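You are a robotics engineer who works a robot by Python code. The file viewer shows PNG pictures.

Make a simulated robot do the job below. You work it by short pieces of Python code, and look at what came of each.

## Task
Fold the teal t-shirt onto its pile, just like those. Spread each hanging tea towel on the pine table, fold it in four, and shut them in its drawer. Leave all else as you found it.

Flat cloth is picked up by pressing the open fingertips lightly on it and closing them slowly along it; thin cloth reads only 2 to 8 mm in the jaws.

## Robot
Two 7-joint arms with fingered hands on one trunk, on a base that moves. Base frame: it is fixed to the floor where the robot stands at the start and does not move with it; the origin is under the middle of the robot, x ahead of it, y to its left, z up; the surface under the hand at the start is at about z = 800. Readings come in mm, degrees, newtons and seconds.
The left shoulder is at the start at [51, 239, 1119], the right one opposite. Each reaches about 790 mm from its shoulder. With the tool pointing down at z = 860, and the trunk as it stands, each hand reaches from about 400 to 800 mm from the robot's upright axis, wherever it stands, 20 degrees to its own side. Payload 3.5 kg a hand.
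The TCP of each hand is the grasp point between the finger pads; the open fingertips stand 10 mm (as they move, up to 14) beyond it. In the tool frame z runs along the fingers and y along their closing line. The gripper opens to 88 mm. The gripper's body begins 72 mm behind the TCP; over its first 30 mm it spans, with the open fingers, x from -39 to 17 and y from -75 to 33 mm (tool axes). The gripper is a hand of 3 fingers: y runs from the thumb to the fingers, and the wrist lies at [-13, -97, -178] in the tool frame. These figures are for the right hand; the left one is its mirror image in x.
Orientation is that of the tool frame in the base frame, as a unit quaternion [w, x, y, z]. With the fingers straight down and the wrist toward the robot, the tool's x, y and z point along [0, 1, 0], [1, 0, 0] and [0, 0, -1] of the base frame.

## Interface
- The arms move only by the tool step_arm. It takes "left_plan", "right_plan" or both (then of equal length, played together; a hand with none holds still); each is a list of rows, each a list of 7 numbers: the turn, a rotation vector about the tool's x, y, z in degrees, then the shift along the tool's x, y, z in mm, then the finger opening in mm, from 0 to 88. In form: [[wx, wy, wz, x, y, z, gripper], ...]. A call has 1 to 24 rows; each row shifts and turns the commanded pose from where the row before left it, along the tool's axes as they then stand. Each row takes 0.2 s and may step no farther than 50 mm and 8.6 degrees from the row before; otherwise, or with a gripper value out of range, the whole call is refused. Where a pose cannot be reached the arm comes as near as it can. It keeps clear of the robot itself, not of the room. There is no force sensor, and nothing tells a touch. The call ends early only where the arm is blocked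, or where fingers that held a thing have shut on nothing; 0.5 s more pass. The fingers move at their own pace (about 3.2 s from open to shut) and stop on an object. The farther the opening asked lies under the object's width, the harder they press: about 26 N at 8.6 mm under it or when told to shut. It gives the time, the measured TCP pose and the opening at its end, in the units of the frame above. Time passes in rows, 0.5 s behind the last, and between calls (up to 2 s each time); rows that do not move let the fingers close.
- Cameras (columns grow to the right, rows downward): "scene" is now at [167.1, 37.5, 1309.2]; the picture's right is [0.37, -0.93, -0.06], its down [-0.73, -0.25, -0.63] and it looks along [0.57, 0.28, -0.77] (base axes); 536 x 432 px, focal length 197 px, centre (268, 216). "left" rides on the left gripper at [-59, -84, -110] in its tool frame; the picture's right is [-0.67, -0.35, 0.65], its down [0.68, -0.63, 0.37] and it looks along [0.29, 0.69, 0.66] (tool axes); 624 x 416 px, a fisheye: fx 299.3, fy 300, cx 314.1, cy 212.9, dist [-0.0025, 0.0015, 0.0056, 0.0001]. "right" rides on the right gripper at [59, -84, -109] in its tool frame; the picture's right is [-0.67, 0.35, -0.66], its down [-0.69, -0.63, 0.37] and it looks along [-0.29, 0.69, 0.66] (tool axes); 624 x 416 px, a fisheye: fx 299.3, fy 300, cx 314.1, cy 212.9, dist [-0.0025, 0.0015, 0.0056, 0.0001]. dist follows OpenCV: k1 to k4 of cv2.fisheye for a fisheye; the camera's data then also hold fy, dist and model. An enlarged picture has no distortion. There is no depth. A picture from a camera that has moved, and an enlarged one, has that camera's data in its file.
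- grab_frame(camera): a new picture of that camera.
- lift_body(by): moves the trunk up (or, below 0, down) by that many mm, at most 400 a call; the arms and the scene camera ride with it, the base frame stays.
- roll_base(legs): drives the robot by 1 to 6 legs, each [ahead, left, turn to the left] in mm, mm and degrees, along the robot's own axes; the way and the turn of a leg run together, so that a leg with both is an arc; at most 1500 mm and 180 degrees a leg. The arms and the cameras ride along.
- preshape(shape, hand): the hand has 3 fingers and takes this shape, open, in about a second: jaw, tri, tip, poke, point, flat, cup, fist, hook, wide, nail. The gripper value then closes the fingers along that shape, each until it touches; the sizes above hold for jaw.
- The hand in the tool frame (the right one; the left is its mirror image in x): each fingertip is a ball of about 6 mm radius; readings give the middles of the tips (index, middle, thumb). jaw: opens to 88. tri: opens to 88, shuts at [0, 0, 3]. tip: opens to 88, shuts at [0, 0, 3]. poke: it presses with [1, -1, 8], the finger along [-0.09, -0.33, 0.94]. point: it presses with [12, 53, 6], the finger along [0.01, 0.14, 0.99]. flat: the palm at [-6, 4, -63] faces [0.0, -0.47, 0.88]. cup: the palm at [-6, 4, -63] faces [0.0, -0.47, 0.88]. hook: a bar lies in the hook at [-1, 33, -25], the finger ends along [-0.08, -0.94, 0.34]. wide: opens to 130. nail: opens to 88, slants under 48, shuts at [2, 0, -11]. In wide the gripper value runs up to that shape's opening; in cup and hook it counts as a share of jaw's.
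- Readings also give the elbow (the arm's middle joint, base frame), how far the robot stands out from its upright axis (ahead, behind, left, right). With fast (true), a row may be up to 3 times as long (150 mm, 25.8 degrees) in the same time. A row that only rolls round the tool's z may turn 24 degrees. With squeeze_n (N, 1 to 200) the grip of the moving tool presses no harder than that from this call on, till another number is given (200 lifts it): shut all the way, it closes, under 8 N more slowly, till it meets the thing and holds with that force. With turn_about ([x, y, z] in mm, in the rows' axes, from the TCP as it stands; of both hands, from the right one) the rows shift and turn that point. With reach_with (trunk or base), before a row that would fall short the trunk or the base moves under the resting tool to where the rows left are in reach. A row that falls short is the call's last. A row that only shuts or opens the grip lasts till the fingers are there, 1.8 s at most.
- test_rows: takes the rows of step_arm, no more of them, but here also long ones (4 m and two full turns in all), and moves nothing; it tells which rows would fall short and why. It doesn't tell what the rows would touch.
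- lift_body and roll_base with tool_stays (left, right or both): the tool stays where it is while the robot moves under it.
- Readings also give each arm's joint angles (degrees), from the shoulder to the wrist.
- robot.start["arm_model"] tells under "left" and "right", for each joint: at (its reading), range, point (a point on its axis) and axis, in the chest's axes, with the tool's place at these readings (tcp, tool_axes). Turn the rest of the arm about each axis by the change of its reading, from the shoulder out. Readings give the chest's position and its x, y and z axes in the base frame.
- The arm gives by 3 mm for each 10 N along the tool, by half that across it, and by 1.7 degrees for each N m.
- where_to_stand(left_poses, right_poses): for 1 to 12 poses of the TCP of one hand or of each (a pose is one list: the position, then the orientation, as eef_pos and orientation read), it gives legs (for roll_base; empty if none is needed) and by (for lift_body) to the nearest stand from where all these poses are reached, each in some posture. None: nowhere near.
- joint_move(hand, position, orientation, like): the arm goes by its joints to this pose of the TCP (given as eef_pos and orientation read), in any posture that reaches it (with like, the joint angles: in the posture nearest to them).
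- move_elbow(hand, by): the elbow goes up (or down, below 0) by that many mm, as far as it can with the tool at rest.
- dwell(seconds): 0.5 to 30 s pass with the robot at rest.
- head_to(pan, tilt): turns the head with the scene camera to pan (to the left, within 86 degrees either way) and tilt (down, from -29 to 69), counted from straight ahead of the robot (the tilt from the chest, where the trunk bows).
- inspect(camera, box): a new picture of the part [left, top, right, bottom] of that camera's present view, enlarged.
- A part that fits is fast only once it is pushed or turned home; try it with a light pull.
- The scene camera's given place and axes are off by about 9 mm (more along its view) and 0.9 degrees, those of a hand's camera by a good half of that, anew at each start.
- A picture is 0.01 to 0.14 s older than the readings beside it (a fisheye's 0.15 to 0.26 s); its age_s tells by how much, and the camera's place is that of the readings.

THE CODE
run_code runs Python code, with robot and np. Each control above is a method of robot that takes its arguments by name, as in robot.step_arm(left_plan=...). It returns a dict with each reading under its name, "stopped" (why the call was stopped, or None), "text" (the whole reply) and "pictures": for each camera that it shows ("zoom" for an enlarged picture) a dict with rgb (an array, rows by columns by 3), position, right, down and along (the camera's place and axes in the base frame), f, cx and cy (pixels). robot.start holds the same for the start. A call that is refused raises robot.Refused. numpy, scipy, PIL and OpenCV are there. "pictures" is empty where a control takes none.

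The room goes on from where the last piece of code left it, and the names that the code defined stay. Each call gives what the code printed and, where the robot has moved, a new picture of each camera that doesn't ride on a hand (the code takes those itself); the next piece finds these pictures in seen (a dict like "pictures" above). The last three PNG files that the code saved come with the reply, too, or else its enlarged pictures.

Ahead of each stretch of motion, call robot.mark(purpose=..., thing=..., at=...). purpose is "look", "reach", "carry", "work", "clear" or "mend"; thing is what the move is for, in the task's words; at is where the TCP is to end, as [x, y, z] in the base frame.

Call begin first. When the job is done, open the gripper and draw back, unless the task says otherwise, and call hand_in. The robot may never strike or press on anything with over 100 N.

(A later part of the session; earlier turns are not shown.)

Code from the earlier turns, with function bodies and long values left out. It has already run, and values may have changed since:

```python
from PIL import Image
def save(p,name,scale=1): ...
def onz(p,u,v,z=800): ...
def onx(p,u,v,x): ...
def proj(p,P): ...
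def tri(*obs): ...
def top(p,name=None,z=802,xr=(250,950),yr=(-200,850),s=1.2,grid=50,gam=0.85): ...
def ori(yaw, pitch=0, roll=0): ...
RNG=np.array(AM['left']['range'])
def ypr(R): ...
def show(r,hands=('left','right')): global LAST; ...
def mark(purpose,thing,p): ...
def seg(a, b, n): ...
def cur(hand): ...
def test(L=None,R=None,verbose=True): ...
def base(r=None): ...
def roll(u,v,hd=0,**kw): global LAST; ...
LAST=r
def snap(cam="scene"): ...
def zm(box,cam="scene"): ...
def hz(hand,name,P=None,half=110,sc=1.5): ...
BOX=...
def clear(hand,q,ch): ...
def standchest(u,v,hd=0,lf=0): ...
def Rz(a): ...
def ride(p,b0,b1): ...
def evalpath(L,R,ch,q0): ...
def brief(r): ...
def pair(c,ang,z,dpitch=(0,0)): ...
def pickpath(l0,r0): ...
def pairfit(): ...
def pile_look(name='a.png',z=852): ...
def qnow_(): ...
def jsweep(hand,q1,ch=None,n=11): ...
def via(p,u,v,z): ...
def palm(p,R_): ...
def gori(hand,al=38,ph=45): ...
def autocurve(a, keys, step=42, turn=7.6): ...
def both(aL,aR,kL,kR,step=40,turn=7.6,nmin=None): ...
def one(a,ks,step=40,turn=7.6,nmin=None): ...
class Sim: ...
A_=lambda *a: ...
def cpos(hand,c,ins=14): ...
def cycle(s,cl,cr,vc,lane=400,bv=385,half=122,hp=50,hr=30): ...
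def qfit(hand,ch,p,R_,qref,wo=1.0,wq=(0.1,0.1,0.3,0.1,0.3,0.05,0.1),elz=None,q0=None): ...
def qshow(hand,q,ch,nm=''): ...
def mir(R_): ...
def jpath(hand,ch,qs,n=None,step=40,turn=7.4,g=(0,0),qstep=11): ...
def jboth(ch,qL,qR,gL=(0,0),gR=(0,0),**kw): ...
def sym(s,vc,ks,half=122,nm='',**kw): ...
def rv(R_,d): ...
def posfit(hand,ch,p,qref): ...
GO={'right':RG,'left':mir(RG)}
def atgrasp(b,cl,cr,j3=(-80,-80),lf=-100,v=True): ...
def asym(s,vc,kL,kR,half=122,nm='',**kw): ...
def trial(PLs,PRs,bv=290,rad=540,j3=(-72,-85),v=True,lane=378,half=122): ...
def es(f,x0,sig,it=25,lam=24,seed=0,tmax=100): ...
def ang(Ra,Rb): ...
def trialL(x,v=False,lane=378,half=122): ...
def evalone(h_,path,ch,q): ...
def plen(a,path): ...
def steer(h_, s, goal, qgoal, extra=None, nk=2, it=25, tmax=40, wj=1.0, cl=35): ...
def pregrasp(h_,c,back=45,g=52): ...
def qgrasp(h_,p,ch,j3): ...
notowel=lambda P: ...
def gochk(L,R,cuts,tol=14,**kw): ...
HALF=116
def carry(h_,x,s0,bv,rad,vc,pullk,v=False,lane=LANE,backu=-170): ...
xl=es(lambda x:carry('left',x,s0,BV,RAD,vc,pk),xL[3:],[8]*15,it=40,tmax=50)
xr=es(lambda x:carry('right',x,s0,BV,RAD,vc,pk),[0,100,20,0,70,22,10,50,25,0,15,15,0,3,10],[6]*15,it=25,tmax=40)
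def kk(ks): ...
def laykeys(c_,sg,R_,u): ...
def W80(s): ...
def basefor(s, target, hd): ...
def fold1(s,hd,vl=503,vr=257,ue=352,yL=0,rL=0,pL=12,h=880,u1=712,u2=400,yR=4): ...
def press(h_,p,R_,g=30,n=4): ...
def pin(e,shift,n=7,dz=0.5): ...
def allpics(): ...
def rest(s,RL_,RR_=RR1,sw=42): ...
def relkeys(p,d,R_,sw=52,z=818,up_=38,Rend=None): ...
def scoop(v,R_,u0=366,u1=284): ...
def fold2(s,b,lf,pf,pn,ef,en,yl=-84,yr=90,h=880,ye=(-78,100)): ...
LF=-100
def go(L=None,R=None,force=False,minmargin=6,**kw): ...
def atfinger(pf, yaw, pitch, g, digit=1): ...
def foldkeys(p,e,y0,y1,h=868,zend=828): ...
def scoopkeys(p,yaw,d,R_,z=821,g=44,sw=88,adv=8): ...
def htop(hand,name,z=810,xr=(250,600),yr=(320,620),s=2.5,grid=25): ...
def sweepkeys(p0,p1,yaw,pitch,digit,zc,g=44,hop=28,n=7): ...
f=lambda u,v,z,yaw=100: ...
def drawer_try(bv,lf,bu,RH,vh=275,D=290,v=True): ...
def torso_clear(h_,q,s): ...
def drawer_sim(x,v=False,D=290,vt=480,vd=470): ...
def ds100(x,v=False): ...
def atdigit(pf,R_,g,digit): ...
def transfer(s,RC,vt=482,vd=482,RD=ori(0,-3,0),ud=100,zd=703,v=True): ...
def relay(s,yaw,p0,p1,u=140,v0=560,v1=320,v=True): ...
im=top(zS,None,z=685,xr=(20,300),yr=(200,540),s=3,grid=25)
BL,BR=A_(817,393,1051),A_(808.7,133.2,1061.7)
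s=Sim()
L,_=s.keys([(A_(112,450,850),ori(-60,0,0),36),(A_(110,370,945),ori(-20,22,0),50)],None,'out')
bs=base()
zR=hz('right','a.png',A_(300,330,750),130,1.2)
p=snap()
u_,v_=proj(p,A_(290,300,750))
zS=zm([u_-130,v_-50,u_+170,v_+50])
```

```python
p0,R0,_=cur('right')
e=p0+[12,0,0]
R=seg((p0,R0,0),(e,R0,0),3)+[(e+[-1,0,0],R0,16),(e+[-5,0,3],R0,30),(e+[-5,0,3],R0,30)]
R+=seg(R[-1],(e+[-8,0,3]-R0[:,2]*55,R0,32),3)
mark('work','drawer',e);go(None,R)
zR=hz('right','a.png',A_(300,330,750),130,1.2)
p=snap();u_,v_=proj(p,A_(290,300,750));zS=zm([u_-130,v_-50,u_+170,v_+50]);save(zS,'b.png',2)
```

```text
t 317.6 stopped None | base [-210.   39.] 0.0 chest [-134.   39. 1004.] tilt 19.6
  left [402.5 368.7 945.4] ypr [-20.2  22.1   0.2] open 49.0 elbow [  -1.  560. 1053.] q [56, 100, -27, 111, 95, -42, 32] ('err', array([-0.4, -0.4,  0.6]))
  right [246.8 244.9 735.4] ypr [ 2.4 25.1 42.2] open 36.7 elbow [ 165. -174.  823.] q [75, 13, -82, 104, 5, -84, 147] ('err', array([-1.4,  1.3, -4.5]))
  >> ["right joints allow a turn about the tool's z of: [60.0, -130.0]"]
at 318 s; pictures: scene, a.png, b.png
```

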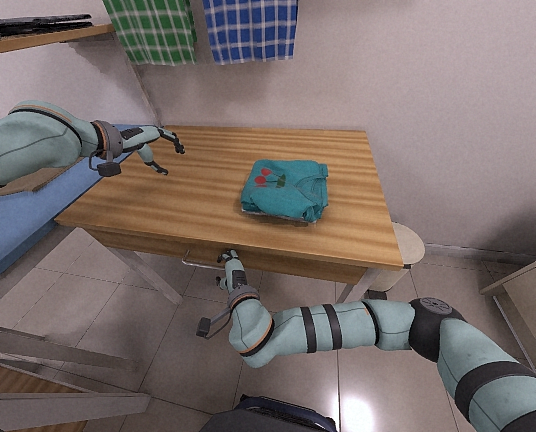

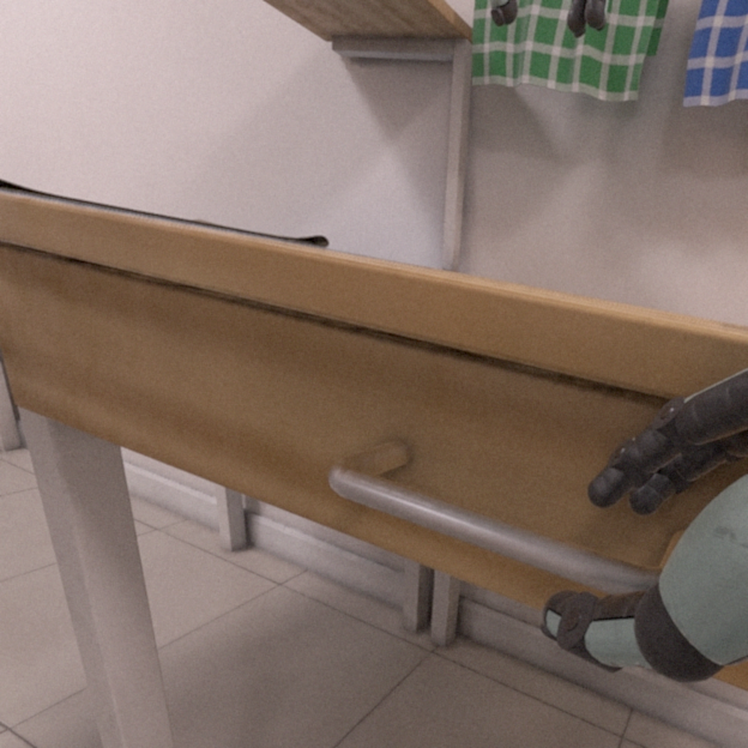

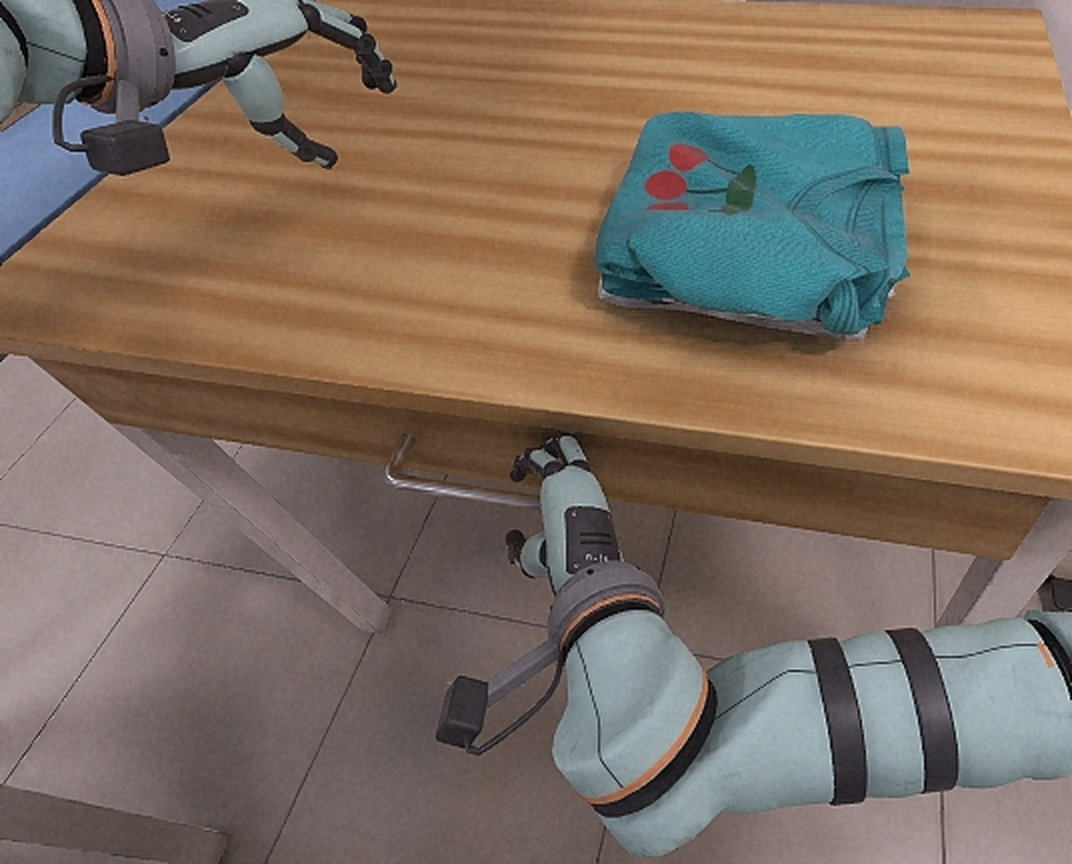

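```python
def carry(h_,x,s0,bv,rad,pullk,v=False,lane=398,backu=-170,hang_u=266):
    sg=1 if h_=='left' else -1;O=[(mir(ori(*a)) if h_=='left' else ori(*a)) for a in np.reshape(x,(-1,3))]
    s=Sim(s0);pen=0
    need=lambda kk:{'shelf':45,'post2':40,'blue':35,'pile':25,'hump':25,'white':35,'flour':45}.get(kk,30)
    def k(ks,nm):
        nonlocal pen
        P=one(s.p[h_],[(A_(u,c_+sg*HALF,z),O[i],0) for u,c_,z,i in ks],step=55,turn=11);e=evalone(h_,P,s.ch(),s.q[h_]);s.q.update(e['q']);s.p[h_]=P[-1]
        Q=np.array(e['Q'][h_]);M=np.minimum(Q-RNG[:,0],RNG[:,1]-Q)[1:].min(0)
        pen+=10*e['err']+2*np.maximum(0,A_(15,15,15,12,20,24,12)-M).sum()+sum(max(0,need(kk)-x_) for kk,x_ in e['W'].items())+max(0,35-np.abs(Q[:,5]).min())
        pen+=max(0,max(35-(HALF+sg*(R_@[-59*sg,-84,-112])[1]) for p,R_,g in P))
        if v: qshow(h_,s.q[h_],s.ch(),nm);print('    ',M.round(),{k:round(x) for k,x in e['W'].items() if x<60})
    def mv(b):
        nonlocal pen
        b0=s.b.copy();s.b=np.array(b,float);s.p[h_]=ride(s.p[h_],b0,s.b)
        w=min(clear(h_,s.q[h_],standchest(*(b0*(1-t)+s.b*t),s.lf)) for t in (.15,.4,.7,1));pen+=max(0,need(w[2])-w[0])
        if v: print('   roll',w)
    k(pullk,'pull');bu=hang_u-rad
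    mv((bu,bv,0));k([(268,lane,1215,2),(345,lane,990,3),(bu+705,lane,850,4)],'down');mv((20,bv,0));k([(760,lane,821,4),(802,lane,820,4)],'lay')
    Os=[GO[h_]]+O;rot=sum(ang(a,b) for a,b in zip(Os,Os[1:]));Re=ori(0,1,8)
    return pen+0.15*rot+0.6*ang(O[4],mir(Re) if h_=='left' else Re)
vcB=263;s0=atgrasp((38,vcB,0),BL,BR,(-80,-85),v=False)
for BVb,RAD in ((290,560),):
    pkB=[(700,vcB,1190,0),(38+RAD,vcB,1375,1)]
    x0=np.r_[xl[:9],-3,30,8,0,0,8];xlB=es(lambda x:carry('left',x,s0,BVb,RAD,pkB),x0,[7]*15,it=30,tmax=55);carry('left',xlB,s0,BVb,RAD,pkB,True);print(xlB.round())
    x0=np.r_[xr[:9],2,30,10,0,2,8];xrB=es(lambda x:carry('right',x,s0,BVb,RAD,pkB),x0,[6]*15,it=20,tmax=40);carry('right',xrB,s0,BVb,RAD,pkB,True);print(xrB.round())
```

```text
es 29 39.9
pull l [119, 42, -23, 104, 43, -116, 81] p [598, 379, 1375] ypr [ 16.  73. -12.] z [ 0.96  0.07 -0.29] y [0.28 0.08 0.96] el [454, 555, 1117] (141, 'upper', 'shelf')
     [51. 65. 78. 28. 94. 48. 32.] {}
   roll (114, 'upper', 'shelf')
down l [80, 36, -19, 71, 77, -125, 78] p [411, 514, 850] ypr [ 12. -11.   2.] z [-0.2  -0.01 -0.98] y [ 0.96  0.2  -0.19] el [116, 615, 916] (37, 'upper', 'white')
     [ 67.  59. 128.  19.  71.  23.  67.] {'post2': 42, 'white': 34}
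   roll (50, 'upper', 'table')
lay l [97, 27, -25, 28, 60, -92, 50] p [802, 514, 820] ypr [ 12. -11.   2.] z [-0.19 -0.01 -0.98] y [ 0.96  0.2  -0.19] el [458, 543, 981] (86, 'palm', 'wall')
     [ 73.  50. 122.  26. 104.  72. 122.] {'table': 59}
[-17.  88.  15. -16.  73.  12.  -5.  54.   8. -14.   7.   6. -12. -11.  -2.]
es 19 22.5
pull r [138, 68, -52, 101, 70, -85, 85] p [598, 147, 1375] ypr [ 9. 65.  2.] z [ 0.89  0.17 -0.43] y [0.42 0.06 0.9 ] el [367, -129, 1191] (154, 'upper', 'hump')
     [32. 77. 72. 28. 94. 79. 33.] {}
   roll (188, 'upper', 'hump')
down r [109, 37, -78, 75, 82, -76, 94] p [411, 282, 850] ypr [-1.  2.  8.] z [ 0.04  0.13 -0.99] y [ 1.   -0.01  0.04] el [142, 12, 1032] (46, 'palm', 'pile')
     [34. 60. 69. 23. 82. 64. 49.] {'pile': 46}
   roll (46, 'palm', 'pile')
lay r [107, 21, -75, 38, 84, -63, 68] p [802, 282, 820] ypr [-1.  2.  8.] z [ 0.04  0.13 -0.99] y [ 1.   -0.01  0.04] el [458, 89, 1002] (51, 'upper', 'hump')
     [ 63.  44.  72.  36.  80. 101. 104.] {'hump': 51}
[ 8. 73.  1.  9. 65.  2.  3. 50. 12.  4. 43. 12. -1.  2.  8.]
at 318 s; pictures: none, as the robot has not moved
```

```python
import inspect as _i
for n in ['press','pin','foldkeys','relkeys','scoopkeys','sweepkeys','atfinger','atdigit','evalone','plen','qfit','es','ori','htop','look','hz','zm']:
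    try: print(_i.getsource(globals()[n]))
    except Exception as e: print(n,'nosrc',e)
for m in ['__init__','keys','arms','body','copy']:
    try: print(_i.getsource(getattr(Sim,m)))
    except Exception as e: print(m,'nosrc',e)
print(dir(Sim))
print({h:ypr(GO[h]) for h in GO}); print(xlB,xrB,pkB)
```

```text
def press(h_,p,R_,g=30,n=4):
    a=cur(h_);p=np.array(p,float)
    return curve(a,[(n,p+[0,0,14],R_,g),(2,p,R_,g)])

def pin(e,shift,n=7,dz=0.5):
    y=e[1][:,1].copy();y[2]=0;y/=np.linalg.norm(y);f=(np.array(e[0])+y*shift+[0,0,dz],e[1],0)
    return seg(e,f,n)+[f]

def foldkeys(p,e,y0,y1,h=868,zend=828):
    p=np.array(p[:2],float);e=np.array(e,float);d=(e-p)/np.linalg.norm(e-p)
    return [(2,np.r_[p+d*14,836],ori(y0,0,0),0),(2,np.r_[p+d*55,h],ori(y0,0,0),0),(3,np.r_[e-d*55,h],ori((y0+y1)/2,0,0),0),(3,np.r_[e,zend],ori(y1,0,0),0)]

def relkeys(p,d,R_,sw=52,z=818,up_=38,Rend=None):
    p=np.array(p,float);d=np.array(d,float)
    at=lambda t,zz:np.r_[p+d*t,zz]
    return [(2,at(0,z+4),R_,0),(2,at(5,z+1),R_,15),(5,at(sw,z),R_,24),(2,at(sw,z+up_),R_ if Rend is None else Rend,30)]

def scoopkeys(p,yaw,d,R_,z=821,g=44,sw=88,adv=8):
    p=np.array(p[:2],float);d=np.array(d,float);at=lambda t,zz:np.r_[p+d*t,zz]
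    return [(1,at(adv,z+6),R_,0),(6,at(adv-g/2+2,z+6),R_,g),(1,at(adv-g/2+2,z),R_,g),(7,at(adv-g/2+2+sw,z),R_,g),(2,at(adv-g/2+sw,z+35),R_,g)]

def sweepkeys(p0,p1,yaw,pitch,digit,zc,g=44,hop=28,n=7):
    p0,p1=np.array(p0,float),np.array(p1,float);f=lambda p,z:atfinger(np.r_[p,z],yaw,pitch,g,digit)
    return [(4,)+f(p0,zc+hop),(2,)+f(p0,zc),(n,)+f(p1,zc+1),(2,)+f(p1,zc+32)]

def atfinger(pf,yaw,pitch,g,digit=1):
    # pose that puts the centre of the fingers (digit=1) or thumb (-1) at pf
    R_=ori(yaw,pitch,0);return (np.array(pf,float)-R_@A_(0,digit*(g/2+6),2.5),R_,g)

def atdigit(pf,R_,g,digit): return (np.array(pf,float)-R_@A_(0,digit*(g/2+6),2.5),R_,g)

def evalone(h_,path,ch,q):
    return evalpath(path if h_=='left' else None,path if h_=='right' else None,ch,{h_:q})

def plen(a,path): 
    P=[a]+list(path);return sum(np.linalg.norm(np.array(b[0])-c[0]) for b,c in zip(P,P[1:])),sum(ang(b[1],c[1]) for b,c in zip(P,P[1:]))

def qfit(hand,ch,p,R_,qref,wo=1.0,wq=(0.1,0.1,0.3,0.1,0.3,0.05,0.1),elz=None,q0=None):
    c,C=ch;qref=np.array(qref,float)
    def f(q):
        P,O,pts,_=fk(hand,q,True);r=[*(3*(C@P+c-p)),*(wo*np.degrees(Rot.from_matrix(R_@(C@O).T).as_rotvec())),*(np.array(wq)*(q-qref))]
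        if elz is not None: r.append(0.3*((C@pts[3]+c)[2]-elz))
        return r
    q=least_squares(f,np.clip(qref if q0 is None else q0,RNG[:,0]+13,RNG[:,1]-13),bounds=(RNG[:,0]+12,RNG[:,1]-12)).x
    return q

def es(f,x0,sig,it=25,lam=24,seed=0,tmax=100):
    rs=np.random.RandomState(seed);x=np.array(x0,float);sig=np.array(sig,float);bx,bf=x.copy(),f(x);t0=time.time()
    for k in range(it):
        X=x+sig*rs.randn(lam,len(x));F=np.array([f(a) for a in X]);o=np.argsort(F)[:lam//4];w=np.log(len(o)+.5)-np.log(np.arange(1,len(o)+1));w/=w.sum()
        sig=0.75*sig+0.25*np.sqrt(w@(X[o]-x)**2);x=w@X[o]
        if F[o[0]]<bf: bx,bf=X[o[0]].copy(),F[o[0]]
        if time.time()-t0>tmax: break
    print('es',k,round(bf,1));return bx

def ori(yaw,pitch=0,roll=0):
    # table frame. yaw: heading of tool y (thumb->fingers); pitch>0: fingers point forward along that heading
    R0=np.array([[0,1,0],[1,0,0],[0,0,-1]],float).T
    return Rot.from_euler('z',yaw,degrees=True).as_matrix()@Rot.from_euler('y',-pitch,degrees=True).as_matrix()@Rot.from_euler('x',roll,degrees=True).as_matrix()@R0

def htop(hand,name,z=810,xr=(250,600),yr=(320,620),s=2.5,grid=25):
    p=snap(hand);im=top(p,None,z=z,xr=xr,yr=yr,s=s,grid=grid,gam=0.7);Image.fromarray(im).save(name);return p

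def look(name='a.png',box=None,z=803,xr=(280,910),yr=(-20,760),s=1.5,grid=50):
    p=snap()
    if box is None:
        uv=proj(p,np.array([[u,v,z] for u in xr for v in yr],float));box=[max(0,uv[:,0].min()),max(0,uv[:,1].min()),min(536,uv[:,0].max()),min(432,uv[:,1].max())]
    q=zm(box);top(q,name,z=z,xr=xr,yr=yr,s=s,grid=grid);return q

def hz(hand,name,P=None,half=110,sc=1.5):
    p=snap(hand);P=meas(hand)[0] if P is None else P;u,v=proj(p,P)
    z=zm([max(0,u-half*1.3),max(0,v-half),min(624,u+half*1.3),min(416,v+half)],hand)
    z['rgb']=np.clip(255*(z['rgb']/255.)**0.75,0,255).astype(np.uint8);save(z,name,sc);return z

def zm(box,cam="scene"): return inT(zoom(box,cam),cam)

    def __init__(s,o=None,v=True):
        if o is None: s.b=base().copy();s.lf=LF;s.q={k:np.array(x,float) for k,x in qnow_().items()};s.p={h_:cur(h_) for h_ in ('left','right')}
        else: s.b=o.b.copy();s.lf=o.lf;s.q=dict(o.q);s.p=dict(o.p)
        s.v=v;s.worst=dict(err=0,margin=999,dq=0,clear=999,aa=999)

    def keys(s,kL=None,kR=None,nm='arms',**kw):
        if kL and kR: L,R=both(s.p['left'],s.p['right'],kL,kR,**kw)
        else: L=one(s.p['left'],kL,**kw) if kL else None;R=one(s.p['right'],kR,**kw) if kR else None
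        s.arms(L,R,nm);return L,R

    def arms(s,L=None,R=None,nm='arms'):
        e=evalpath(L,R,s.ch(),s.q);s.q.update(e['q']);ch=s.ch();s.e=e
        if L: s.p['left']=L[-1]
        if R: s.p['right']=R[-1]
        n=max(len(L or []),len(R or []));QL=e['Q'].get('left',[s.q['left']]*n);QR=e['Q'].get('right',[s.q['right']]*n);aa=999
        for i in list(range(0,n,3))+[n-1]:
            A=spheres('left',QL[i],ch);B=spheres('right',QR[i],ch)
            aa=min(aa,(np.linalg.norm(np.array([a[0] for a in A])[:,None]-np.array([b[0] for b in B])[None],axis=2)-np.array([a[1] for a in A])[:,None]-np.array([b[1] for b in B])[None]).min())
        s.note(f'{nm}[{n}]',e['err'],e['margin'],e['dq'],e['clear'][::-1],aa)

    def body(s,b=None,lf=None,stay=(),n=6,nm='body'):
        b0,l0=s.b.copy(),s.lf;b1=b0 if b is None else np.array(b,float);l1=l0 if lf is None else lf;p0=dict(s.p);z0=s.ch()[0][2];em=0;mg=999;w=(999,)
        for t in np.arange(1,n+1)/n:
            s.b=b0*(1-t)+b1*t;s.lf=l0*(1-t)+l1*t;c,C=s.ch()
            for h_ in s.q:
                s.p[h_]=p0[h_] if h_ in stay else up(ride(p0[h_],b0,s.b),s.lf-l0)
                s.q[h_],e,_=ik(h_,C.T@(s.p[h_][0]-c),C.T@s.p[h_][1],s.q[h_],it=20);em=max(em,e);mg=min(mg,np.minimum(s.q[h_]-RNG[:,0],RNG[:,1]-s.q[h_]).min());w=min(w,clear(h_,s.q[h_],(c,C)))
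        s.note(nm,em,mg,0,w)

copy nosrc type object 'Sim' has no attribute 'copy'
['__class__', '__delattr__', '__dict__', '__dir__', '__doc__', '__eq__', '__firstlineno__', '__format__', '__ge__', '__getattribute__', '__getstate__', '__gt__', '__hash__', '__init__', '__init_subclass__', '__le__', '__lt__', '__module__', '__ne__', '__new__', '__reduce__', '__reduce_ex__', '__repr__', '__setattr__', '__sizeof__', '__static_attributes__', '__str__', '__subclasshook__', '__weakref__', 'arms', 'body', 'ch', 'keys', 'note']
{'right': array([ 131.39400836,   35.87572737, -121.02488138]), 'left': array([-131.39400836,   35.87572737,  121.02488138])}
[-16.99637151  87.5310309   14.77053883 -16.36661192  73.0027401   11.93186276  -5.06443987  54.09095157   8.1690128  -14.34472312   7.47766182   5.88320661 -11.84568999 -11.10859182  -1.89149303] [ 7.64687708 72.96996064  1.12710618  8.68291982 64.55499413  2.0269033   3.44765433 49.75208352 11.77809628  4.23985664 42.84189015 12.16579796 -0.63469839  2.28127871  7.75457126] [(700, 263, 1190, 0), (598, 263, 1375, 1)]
at 318 s; pictures: none, as the robot has not moved
```

```python
show(LAST);p=snap();save(p,'a.png',2);print(base(),LF,qnow_())
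for h_ in ('left','right'): print(h_,cur(h_)[0].round(),ypr(cur(h_)[1]).round(),cur(h_)[2])
s=atgrasp((38,263,0),BL,BR)
for h_,c in (('left',BL),('right',BR)):
    pg=pregrasp(h_,c);print(h_,pg[0].round(),qgrasp(h_,pg,standchest(38,263,0,-100),-80).round())
```

```text
t 317.6 stopped None | base [-210.   39.] 0.0 chest [-134.   39. 1004.] tilt 19.6
  left [402.5 368.7 945.4] ypr [-20.2  22.1   0.2] open 49.0 elbow [  -1.  560. 1053.] q [56, 100, -27, 111, 95, -42, 32] ('err', array([-0.4, -0.4,  0.6]))
  right [246.8 244.9 735.4] ypr [ 2.4 25.1 42.2] open 36.7 elbow [ 165. -174.  823.] q [75, 13, -82, 104, 5, -84, 147] ('err', array([-1.4,  1.3, -4.5]))
  >> ["right joints allow a turn about the tool's z of: [60.0, -130.0]"]
[-210.4872792    39.11004086    0.        ] -100 {'left': array([ 56.4,  99.8, -27. , 110.8,  95.4, -42.5,  31.5]), 'right': array([ 74.7,  12.9, -82.3, 103.8,   5. , -83.8, 146.9])}
left [403. 369. 945.] [-20.  22.   0.] 50.0
right [248. 244. 740.] [ 2. 26. 42.] 32.0
 l [97, 48, -81, 55, -92, -73, 166] p [817, 379, 1065] ypr [-131.   36.  121.] z [ 0.84 -0.34  0.42] y [-0.54 -0.61  0.59] el [454, 610, 992] (84, 'wrist', 'table')
 r [98, 51, -80, 60, -92, -71, 163] p [809, 147, 1076] ypr [ 131.   36. -121.] z [0.84 0.34 0.42] y [-0.54  0.61  0.59] el [451, -96, 999] (58, 'fore', 'pile')
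left [ 782.  394. 1046.] [ 93.  56. -80.  69. -90. -73. 159.]
right [ 774.  132. 1057.] [ 94.  58. -80.  73. -89. -71. 156.]
at 318 s; pictures: a.png
```

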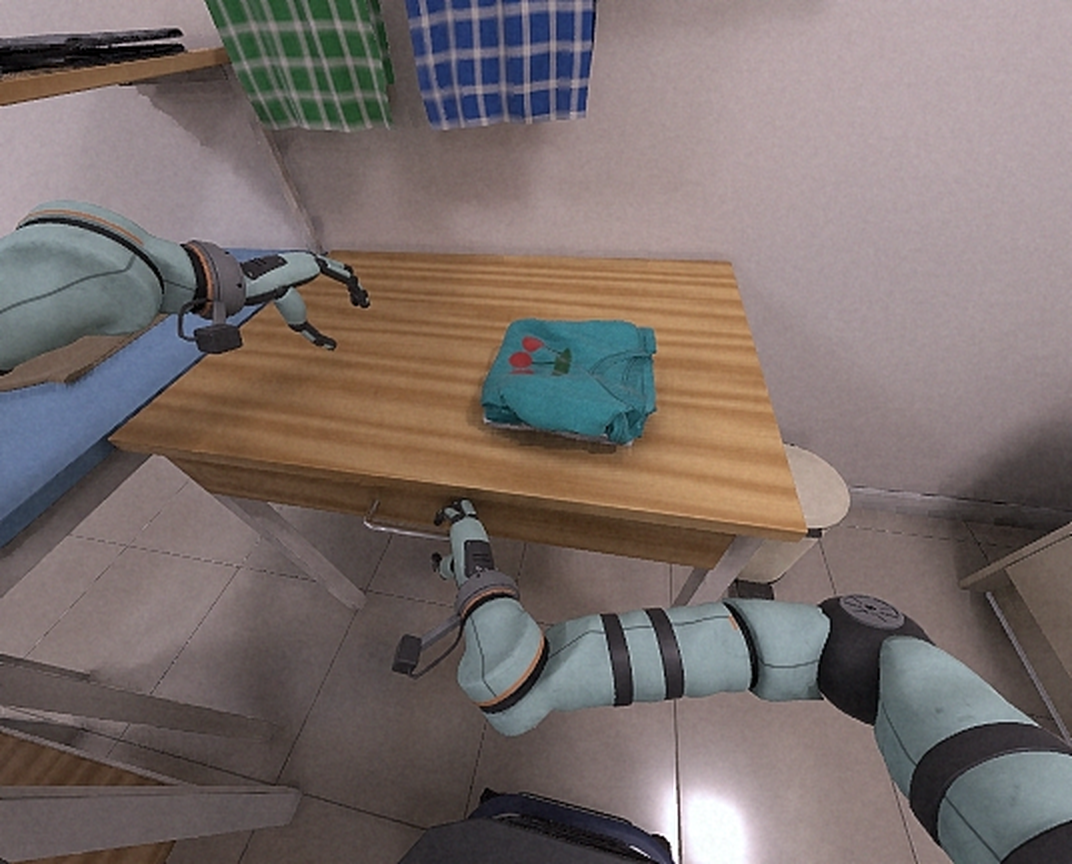

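```python
print(proj(p,BL)*2,proj(p,BR)*2)
z=zm([100,0,320,90]);save(z,'a.png',1.5)
z2=zm([170,225,290,320]);save(z2,'b.png',1.2)
s=Sim();bT=A_(38,263,0);off=np.r_[bT[:2]-s.b[:2],0]
goal={};qg={}
for h_,c in (('left',BL),('right',BR)):
    pg=pregrasp(h_,c,back=60);qg[h_]=qgrasp(h_,pg,standchest(38,263,0,-100),-80);goal[h_]=(pg[0]-off,pg[1],pg[2]);print(h_,goal[h_][0].round(),qg[h_].round())
k0=[(A_(207,228,752),ori(6,27,38),34)]
_,R0_=s.keys(None,k0,'off handle');print(W80(s))
kR=steer('right',s,goal['right'],qg['right'],nk=2,tmax=45,cl=25)
kL=steer('left',s,goal['left'],qg['left'],nk=2,tmax=45)
for k_ in kR+kL: print(k_[0].round(),ypr(k_[1]).round())
```

```text
[429.90096798 127.30726635] [585.25296678 114.76127248]
left [ 521.  176. 1040.] [ 92.  59. -80.  73. -89. -74. 157.]
right [ 513.  -97. 1051.] [ 92.  60. -80.  77. -88. -72. 154.]
off handle[2]: err 0.0 margin 27 dq 5 clear (61, 'table') aa 184 | l [56, 100, -27, 111, 95, -42, 32] el [0, 561, 1056] | r [73, 14, -83, 113, 8, -93, 143] el [162, -179, 816]
{}
es 24 36.3
right {'err': np.float64(0.0), 'margin': 18, 'dq': 15, 'clear': ('hump', 42)} len 541 rot 116 end [92, 60, -79, 77, -89, -71, 154] min|j6| 57.0
es 24 57.7
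left {'err': np.float64(0.0), 'margin': 15, 'dq': 23, 'clear': ('pile', 7)} len 264 rot 141 end [92, 59, -80, 73, -89, -74, 157] min|j6| 51.0
[327. 126. 869.] [ 6. 31. 37.]
[451. -30. 979.] [ 46.  65. -27.]
[ 513.  -97. 1051.] [ 131.   36. -121.]
[425. 311. 982.] [-3. 36. 19.]
[ 447.  285. 1028.] [-24.  65.  56.]
[ 521.  176. 1040.] [-131.   36.  121.]
at 318 s; pictures: a.png, b.png
```

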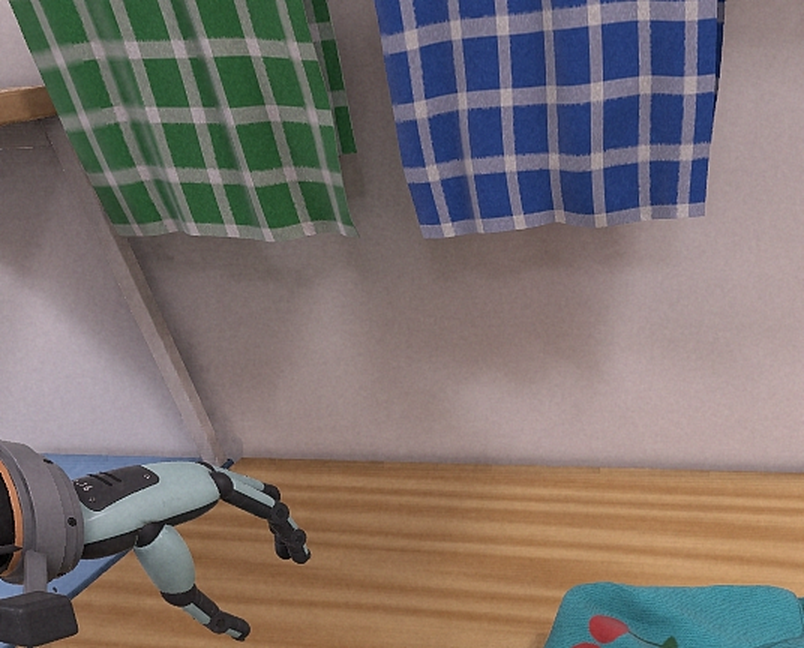

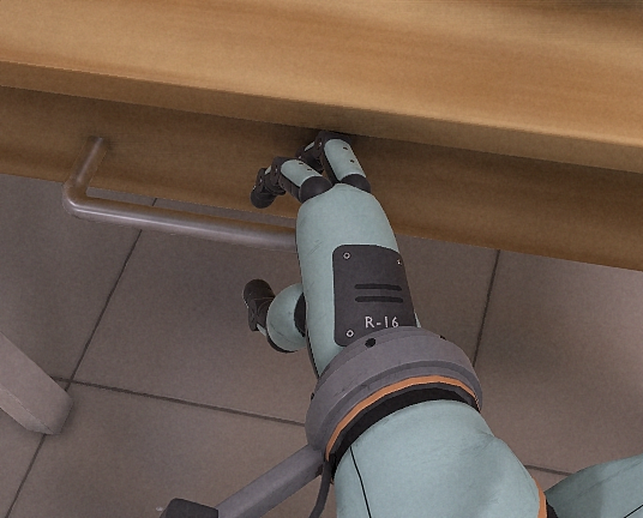

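```python
ch38=standchest(38,263,0,-100)
pg=pregrasp('left',BL,back=60);pg=(pg[0]+[0,0,30],pg[1],pg[2]);qg['left']=qgrasp('left',pg,ch38,-80);goal['left']=(pg[0]-off,pg[1],pg[2])
s=Sim();kL=steer('left',s,goal['left'],qg['left'],nk=2,tmax=45)
R1_=one(s.p['right'],k0+kR,step=44,turn=8);L1_=one(s.p['left'],kL,step=44,turn=8);print(len(L1_),len(R1_))
n=max(len(L1_),len(R1_))
nL=np.ceil(autocurve(s.p['left'],kL,44,8)).astype(int);nR=np.ceil(autocurve(s.p['right'],k0+kR,44,8)).astype(int);print(nL,nR)
while nL.sum()<n: nL[np.argmin(nL)]+=1
while nR.sum()<n: nR[1+np.argmin(nR[1:])]+=1
L1_=one(s.p['left'],kL,step=44,turn=8,nmin=nL);R1_=one(s.p['right'],k0+kR,step=44,turn=8,nmin=nR)
s.arms(L1_,R1_,'ready');print(W80(s))
s.body(bT,nm='roll')
s.keys([pregrasp('left',BL,g=46)],[pregrasp('right',BR,g=46)],'pre');print(W80(s))
s.keys([(cpos('left',BL)+[5,0,0],GO['left'],46)],[(cpos('right',BR)+[5,0,0],GO['right'],46)],'in');print(W80(s))
OL=[mir(ori(*a)) for a in xlB.reshape(-1,3)];OR=[ori(*a) for a in xrB.reshape(-1,3)]
s.p={h_:(s.p[h_][0],s.p[h_][1],0) for h_ in s.p}
s.keys(*kk(pkB),'pull');print(W80(s))
s.body((-294,290,0),nm='back')
s.keys(*kk([(268,398,1215,2),(345,398,990,3),(411,398,850,4)]),'down');print(W80(s))
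s.body((20,290,0),nm='fwd')
s.keys(*kk([(760,398,821,4),(802,398,820,4)]),'lay');print(W80(s))
print(test(L1_,R1_))
```

```text
es 24 27.5
left {'err': np.float64(0.0), 'margin': 15, 'dq': 23, 'clear': ('hump', 37)} len 264 rot 137 end [94, 60, -80, 75, -89, -70, 157] min|j6| 52.0
18 22
[6 3 9] [2 5 7 8]
ready[22]: err 0.0 margin 15 dq 17 clear (36, 'hump') aa 106 | l [95, 60, -80, 75, -88, -71, 157] el [177, 441, 1005] | r [92, 60, -80, 77, -88, -72, 154] el [174, -370, 994]
{'pile': 37, 'hump': 36}
roll: err 0.0 margin 15 dq 0 clear (22, 'wrist', 'pile') aa 999 | l [95, 60, -80, 75, -88, -71, 157] el [425, 665, 1005] | r [92, 60, -80, 77, -88, -72, 154] el [423, -146, 994]
pre[1]: err 0.0 margin 13 dq 6 clear (40, 'pile') aa 308 | l [93, 56, -81, 69, -89, -74, 159] el [434, 650, 990] | r [94, 58, -80, 73, -89, -71, 156] el [430, -134, 995]
{'pile': 40}
in[2]: err 0.0 margin 4 dq 9 clear (55, 'pile') aa 278 | l [98, 47, -82, 52, -92, -74, 168] el [457, 603, 993] | r [98, 50, -81, 57, -92, -71, 165] el [453, -91, 999]
{'pile': 55, 'hump': 60}
pull[15]: err 0.0 margin 13 dq 16 clear (61, 'pile') aa 81 | l [120, 43, -25, 104, 44, -116, 82] el [450, 562, 1122] | r [135, 66, -48, 101, 69, -88, 84] el [375, -125, 1184]
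{}
back: err 0.0 margin 35 dq 0 clear (107, 'upper', 'shelf') aa 999 | l [120, 43, -25, 104, 44, -116, 82] el [118, 589, 1122] | r [135, 66, -48, 101, 69, -88, 84] el [43, -98, 1184]
down[18]: err 0.0 margin 19 dq 10 clear (26, 'post2') aa 73 | l [82, 39, -24, 71, 80, -122, 79] el [115, 625, 926] | r [106, 37, -74, 75, 81, -78, 93] el [143, 11, 1021]
{'pile': 46, 'post2': 26, 'white': 39, 'flour': 57}
fwd: err 0.0 margin 42 dq 0 clear (46, 'palm', 'pile') aa 999 | l [82, 39, -24, 71, 80, -122, 79] el [429, 625, 926] | r [106, 37, -74, 75, 81, -78, 93] el [457, 11, 1021]
lay[4]: err 0.3 margin 26 dq 18 clear (46, 'hump') aa 73 | l [97, 28, -29, 28, 63, -92, 51] el [458, 546, 983] | r [106, 21, -72, 38, 81, -65, 67] el [458, 89, 997]
{'table': 58, 'hump': 46}
left rows 22 max step 22.9 max turn 7.7
right rows 22 max step 48.1 max turn 7.5
every row is in reach
True
at 318 s; pictures: scene
```

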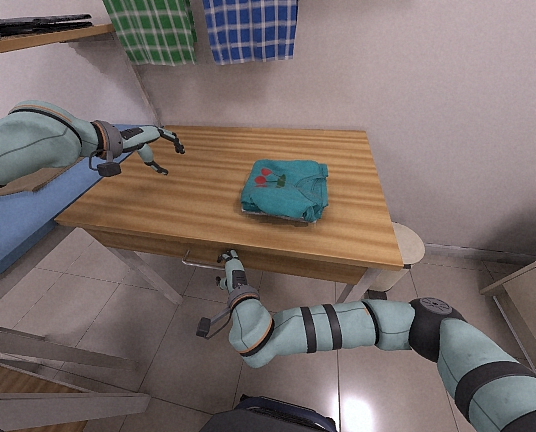

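```python
mark('reach','blue hanging tea towel',cpos('right',BR))
gochk(L1_,R1_,[11])
```

```text
row 11 dev {'left': [-1, 0, 1, 1, 0, -1, -1], 'right': [1, 1, 0, 1, 1, 0, 1]}
t 323.7 stopped None | base [-211.   39.] 0.0 chest [-134.   36. 1004.] tilt 19.6
  left [ 520.5  174.7 1070.1] ypr [-131.4   35.6  120.7] open 50.9 elbow [ 172.  444. 1006.] q [95, 62, -80, 76, -89, -70, 156] ('err', array([-0.5, -0.8,  0.2]))
  right [ 511.3  -98.5 1051.7] ypr [ 131.7   35.7 -121.3] open 51.4 elbow [ 169. -374.  996.] q [93, 61, -79, 78, -88, -71, 154] ('err', array([-1.4, -1.5,  1.1]))
  >> ["left joints allow a turn about the tool's z of: [130.0, -30.0]", "right joints allow a turn about the tool's z of: [30.0, -80.0]"]
row 22 dev {'left': [0, 1, 0, 1, 0, 0, 0], 'right': [0, 1, 0, 1, 1, 0, -1]}
at 324 s; pictures: scene
```

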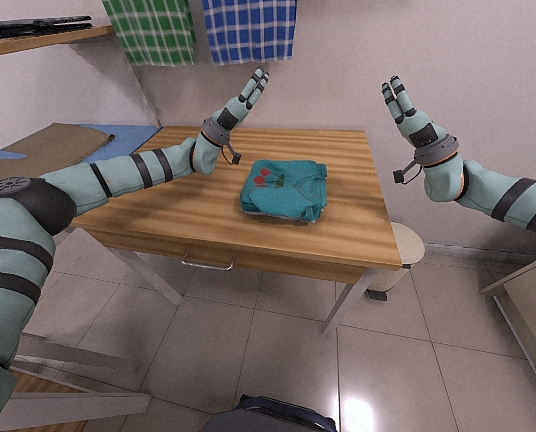

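```python
r=roll(38,263,0)
r=robot.head_to(pan=0,tilt=5);LAST=r
p=snap();save(p,'a.png',2)
zL=hz('left','b.png',P=BL,half=90,sc=1.2);zR=hz('right','c.png',P=BR,half=90,sc=1.2)
print(proj(p,BL)*2,proj(p,BR)*2,proj(zL,BL)*1.2,proj(zR,BR)*1.2)
```

```text
t 326.5 stopped None | base [ 37. 257.] -0.1 chest [ 114.  261. 1004.] tilt 19.6
  left [ 768.7  399.7 1070. ] ypr [-131.4   35.6  120.7] open 50.9 elbow [ 420.  669. 1006.] q [95, 62, -80, 76, -89, -70, 156] ('err', array([0., 0., 0.]))
  right [ 759.9  127.2 1051.6] ypr [ 131.6   35.9 -121.4] open 51.4 elbow [ 418. -148.  995.] q [93, 61, -79, 78, -88, -71, 154] ('err', array([0., 0., 0.]))
[429.85679257 387.26259538] [625.3205307  381.87608789] [292.44159443 308.98885558] [435.1112393  306.07997524]
at 328 s; pictures: scene, a.png, b.png, c.png
```

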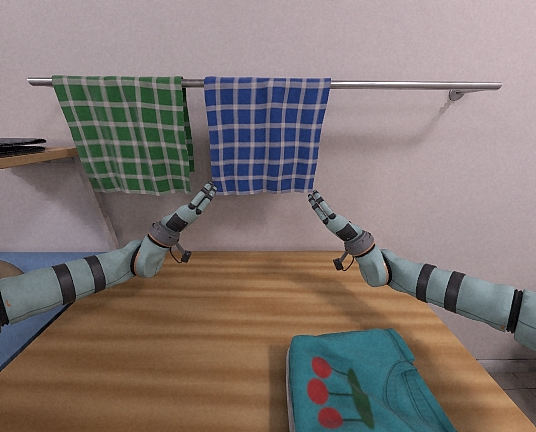

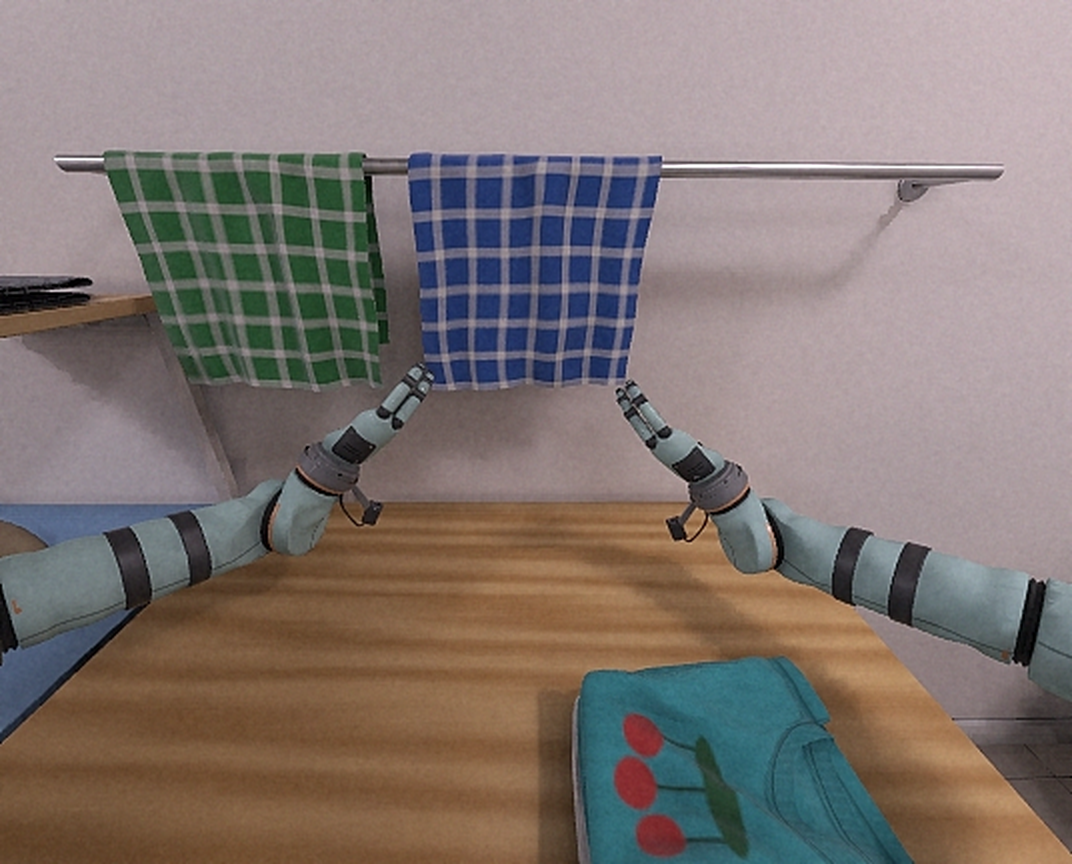

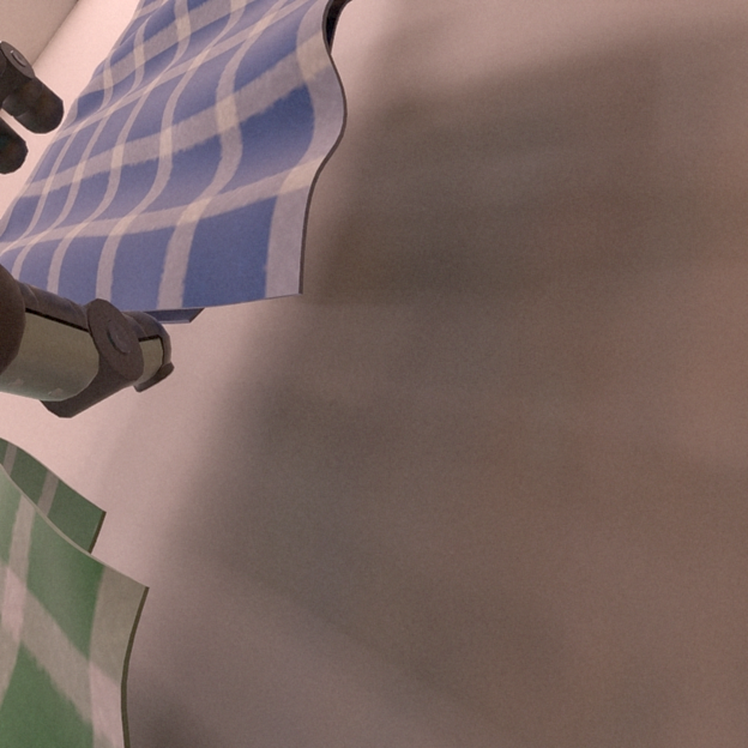

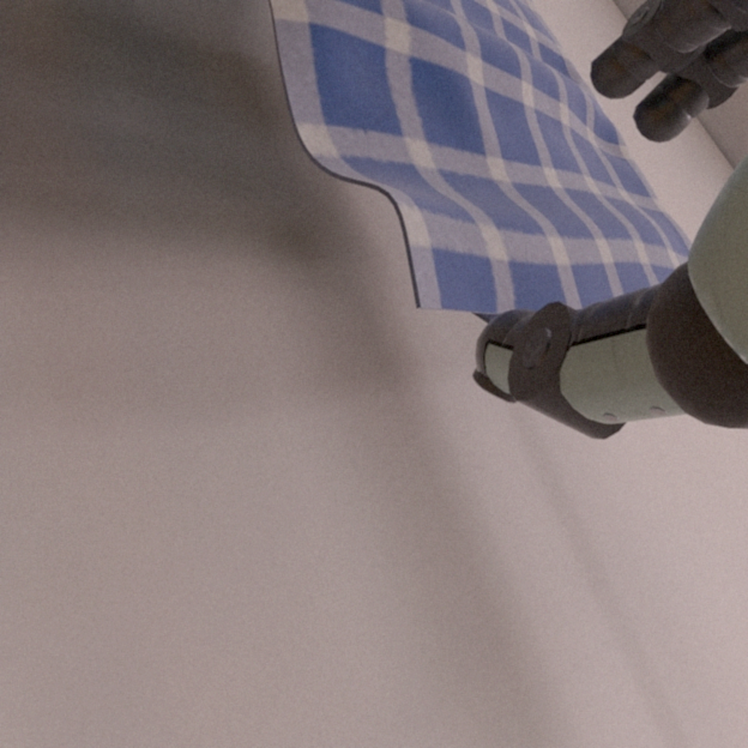

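```python
zprev=z
zs1=zm([80,150,230,230]);save(zs1,'a.png',2);zs2=zm([270,160,350,220]);save(zs2,'b.png',1.5)
print(tri((zprev,424/1.5,238/1.5),(zL,301/1.2,294/1.2)))
print(tri((zprev,705/1.5,216/1.5),(zR,418/1.2,308/1.2)))
print(tri((zprev,358/1.5,236/1.5),(zL,148/1.2,587/1.2)))
```

```text
(array([ 815.5,  390.1, 1047.6]), [0.6, 0.6])
(array([ 809.8,  133. , 1057.1]), [0.7, 0.7])
(array([ 809.8,  451.2, 1051.3]), [0.2, 0.2])
at 328 s; pictures: a.png, b.png
```

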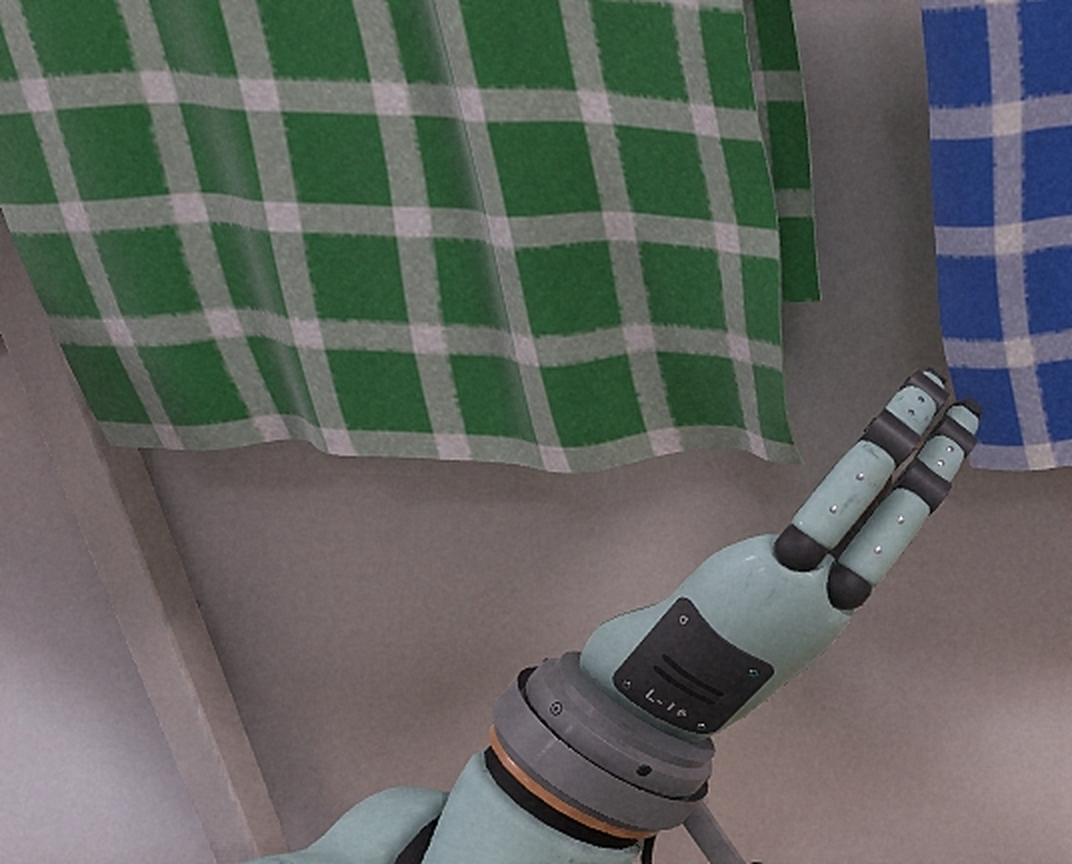

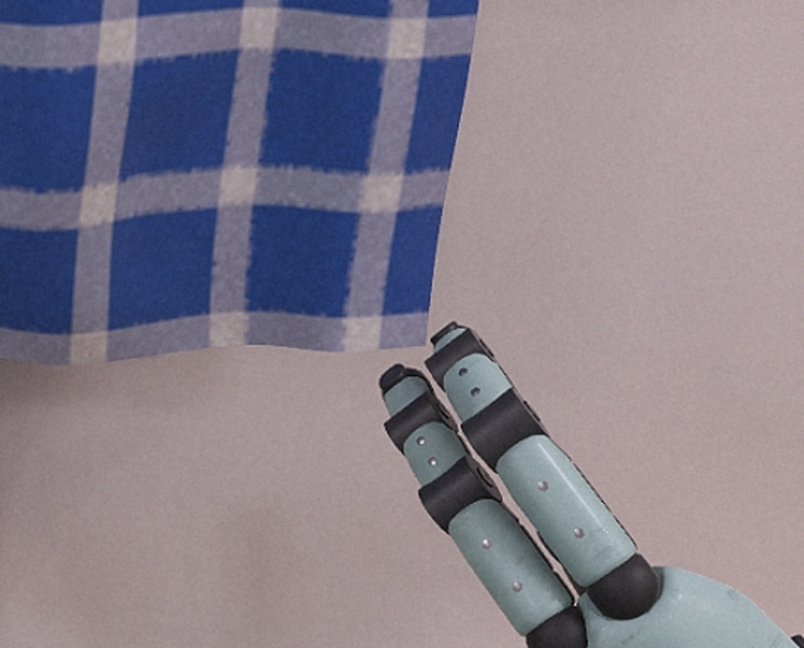

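```python
print('BR',tri((zs2,426/1.5,346/1.5),(zR,418/1.2,308/1.2)),tri((zprev,705/1.5,216/1.5),(zs2,426/1.5,346/1.5),(zR,418/1.2,308/1.2)))
print('GR',tri((zs1,801/2,463/2),(zL,148/1.2,587/1.2)),tri((zs1,801/2,463/2),(zprev,358/1.5,236/1.5),(zL,148/1.2,587/1.2)))
print('GL',tri((zs1,107/2,446/2),(zprev,113/1.5,235/1.5)),onx(zs1,107/2,446/2,815))
pl=snap('left');save(pl,'a.png',1.6)
BL=A_(815.5,390.5,1048.5);BR=A_(809.5,133,1058)
s=Sim()
Lg,Rg=s.keys([pregrasp('left',BL,g=46),(cpos('left',BL)+[5,0,0],GO['left'],46)],[pregrasp('right',BR,g=46),(cpos('right',BR)+[5,0,0],GO['right'],46)],'in',step=22,nmin=[2,3]);print(W80(s))
for h_,c in (('left',BL),('right',BR)):
    P_=cpos(h_,c)+[5,0,0];print(h_,'thumb',(P_+GO[h_]@[0,-29,2]).round(),'fingers',(P_+GO[h_]@[0,29,2]).round(),'corner',c)
```

```text
BR (array([ 810. ,  133.6, 1057.7]), [0.3, 0.3]) (array([ 810.1,  133.1, 1057.4]), [0.8, 0.3, 0.7])
GR (array([ 809.9,  451.3, 1051.4]), [0.3, 0.3]) (array([ 809.9,  451.3, 1051.3]), [0.2, 0.1, 0.3])
GL (array([ 806.9,  704.1, 1058.5]), [2.1, 2.1]) [ 815.          708.6264581  1055.87243896]
in[5]: err 0.0 margin 4 dq 7 clear (35, 'pile') aa 275 | l [97, 48, -81, 53, -92, -74, 168] el [456, 600, 991] | r [98, 48, -81, 56, -92, -72, 165] el [455, -92, 996]
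{'pile': 35, 'hump': 60}
left thumb [ 838.  393. 1046.] fingers [ 807.  358. 1080.] corner [ 815.5  390.5 1048.5]
right thumb [ 832.  130. 1056.] fingers [ 801.  165. 1090.] corner [ 809.5  133.  1058. ]
at 328 s; pictures: a.png
```

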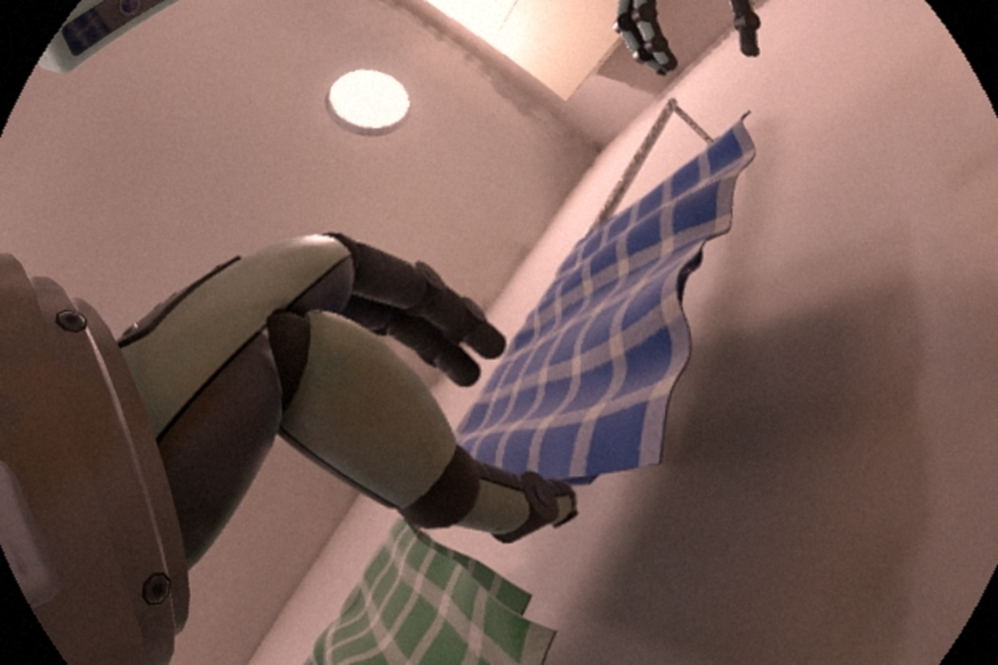

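```python
GR=A_(809.9,451.3,1051.3);GL=A_(809,705.5,1057.5)
mark('reach','blue hanging tea towel',cpos('right',BR)+[5,0,0])
go(Lg,Rg,minmargin=2)
zL=hz('left','a.png',half=90,sc=1.1);zR=hz('right','b.png',half=90,sc=1.1)
save(zm([190,160,350,230]),'c.png',1.5)
```

```text
t 329.7 stopped None | base [ 37. 257.] -0.1 chest [ 115.  262. 1004.] tilt 19.6
  left [ 820.7  376.1 1062. ] ypr [-131.4   36.   121.1] open 44.9 elbow [452. 609. 991.] q [98, 48, -80, 55, -93, -73, 166] ('err', array([ 0.2, -0.4, -0.5]))
  right [ 814.9  146.8 1071.4] ypr [ 131.5   35.9 -121.2] open 44.9 elbow [449. -93. 997.] q [98, 50, -80, 58, -92, -71, 164] ('err', array([ 0.4, -0.2, -0.6]))
  >> ["left joints allow a turn about the tool's z of: [140.0, 0.0]", "right joints allow a turn about the tool's z of: [10.0, -140.0]"]
at 330 s; pictures: scene, a.png, b.png, c.png
```

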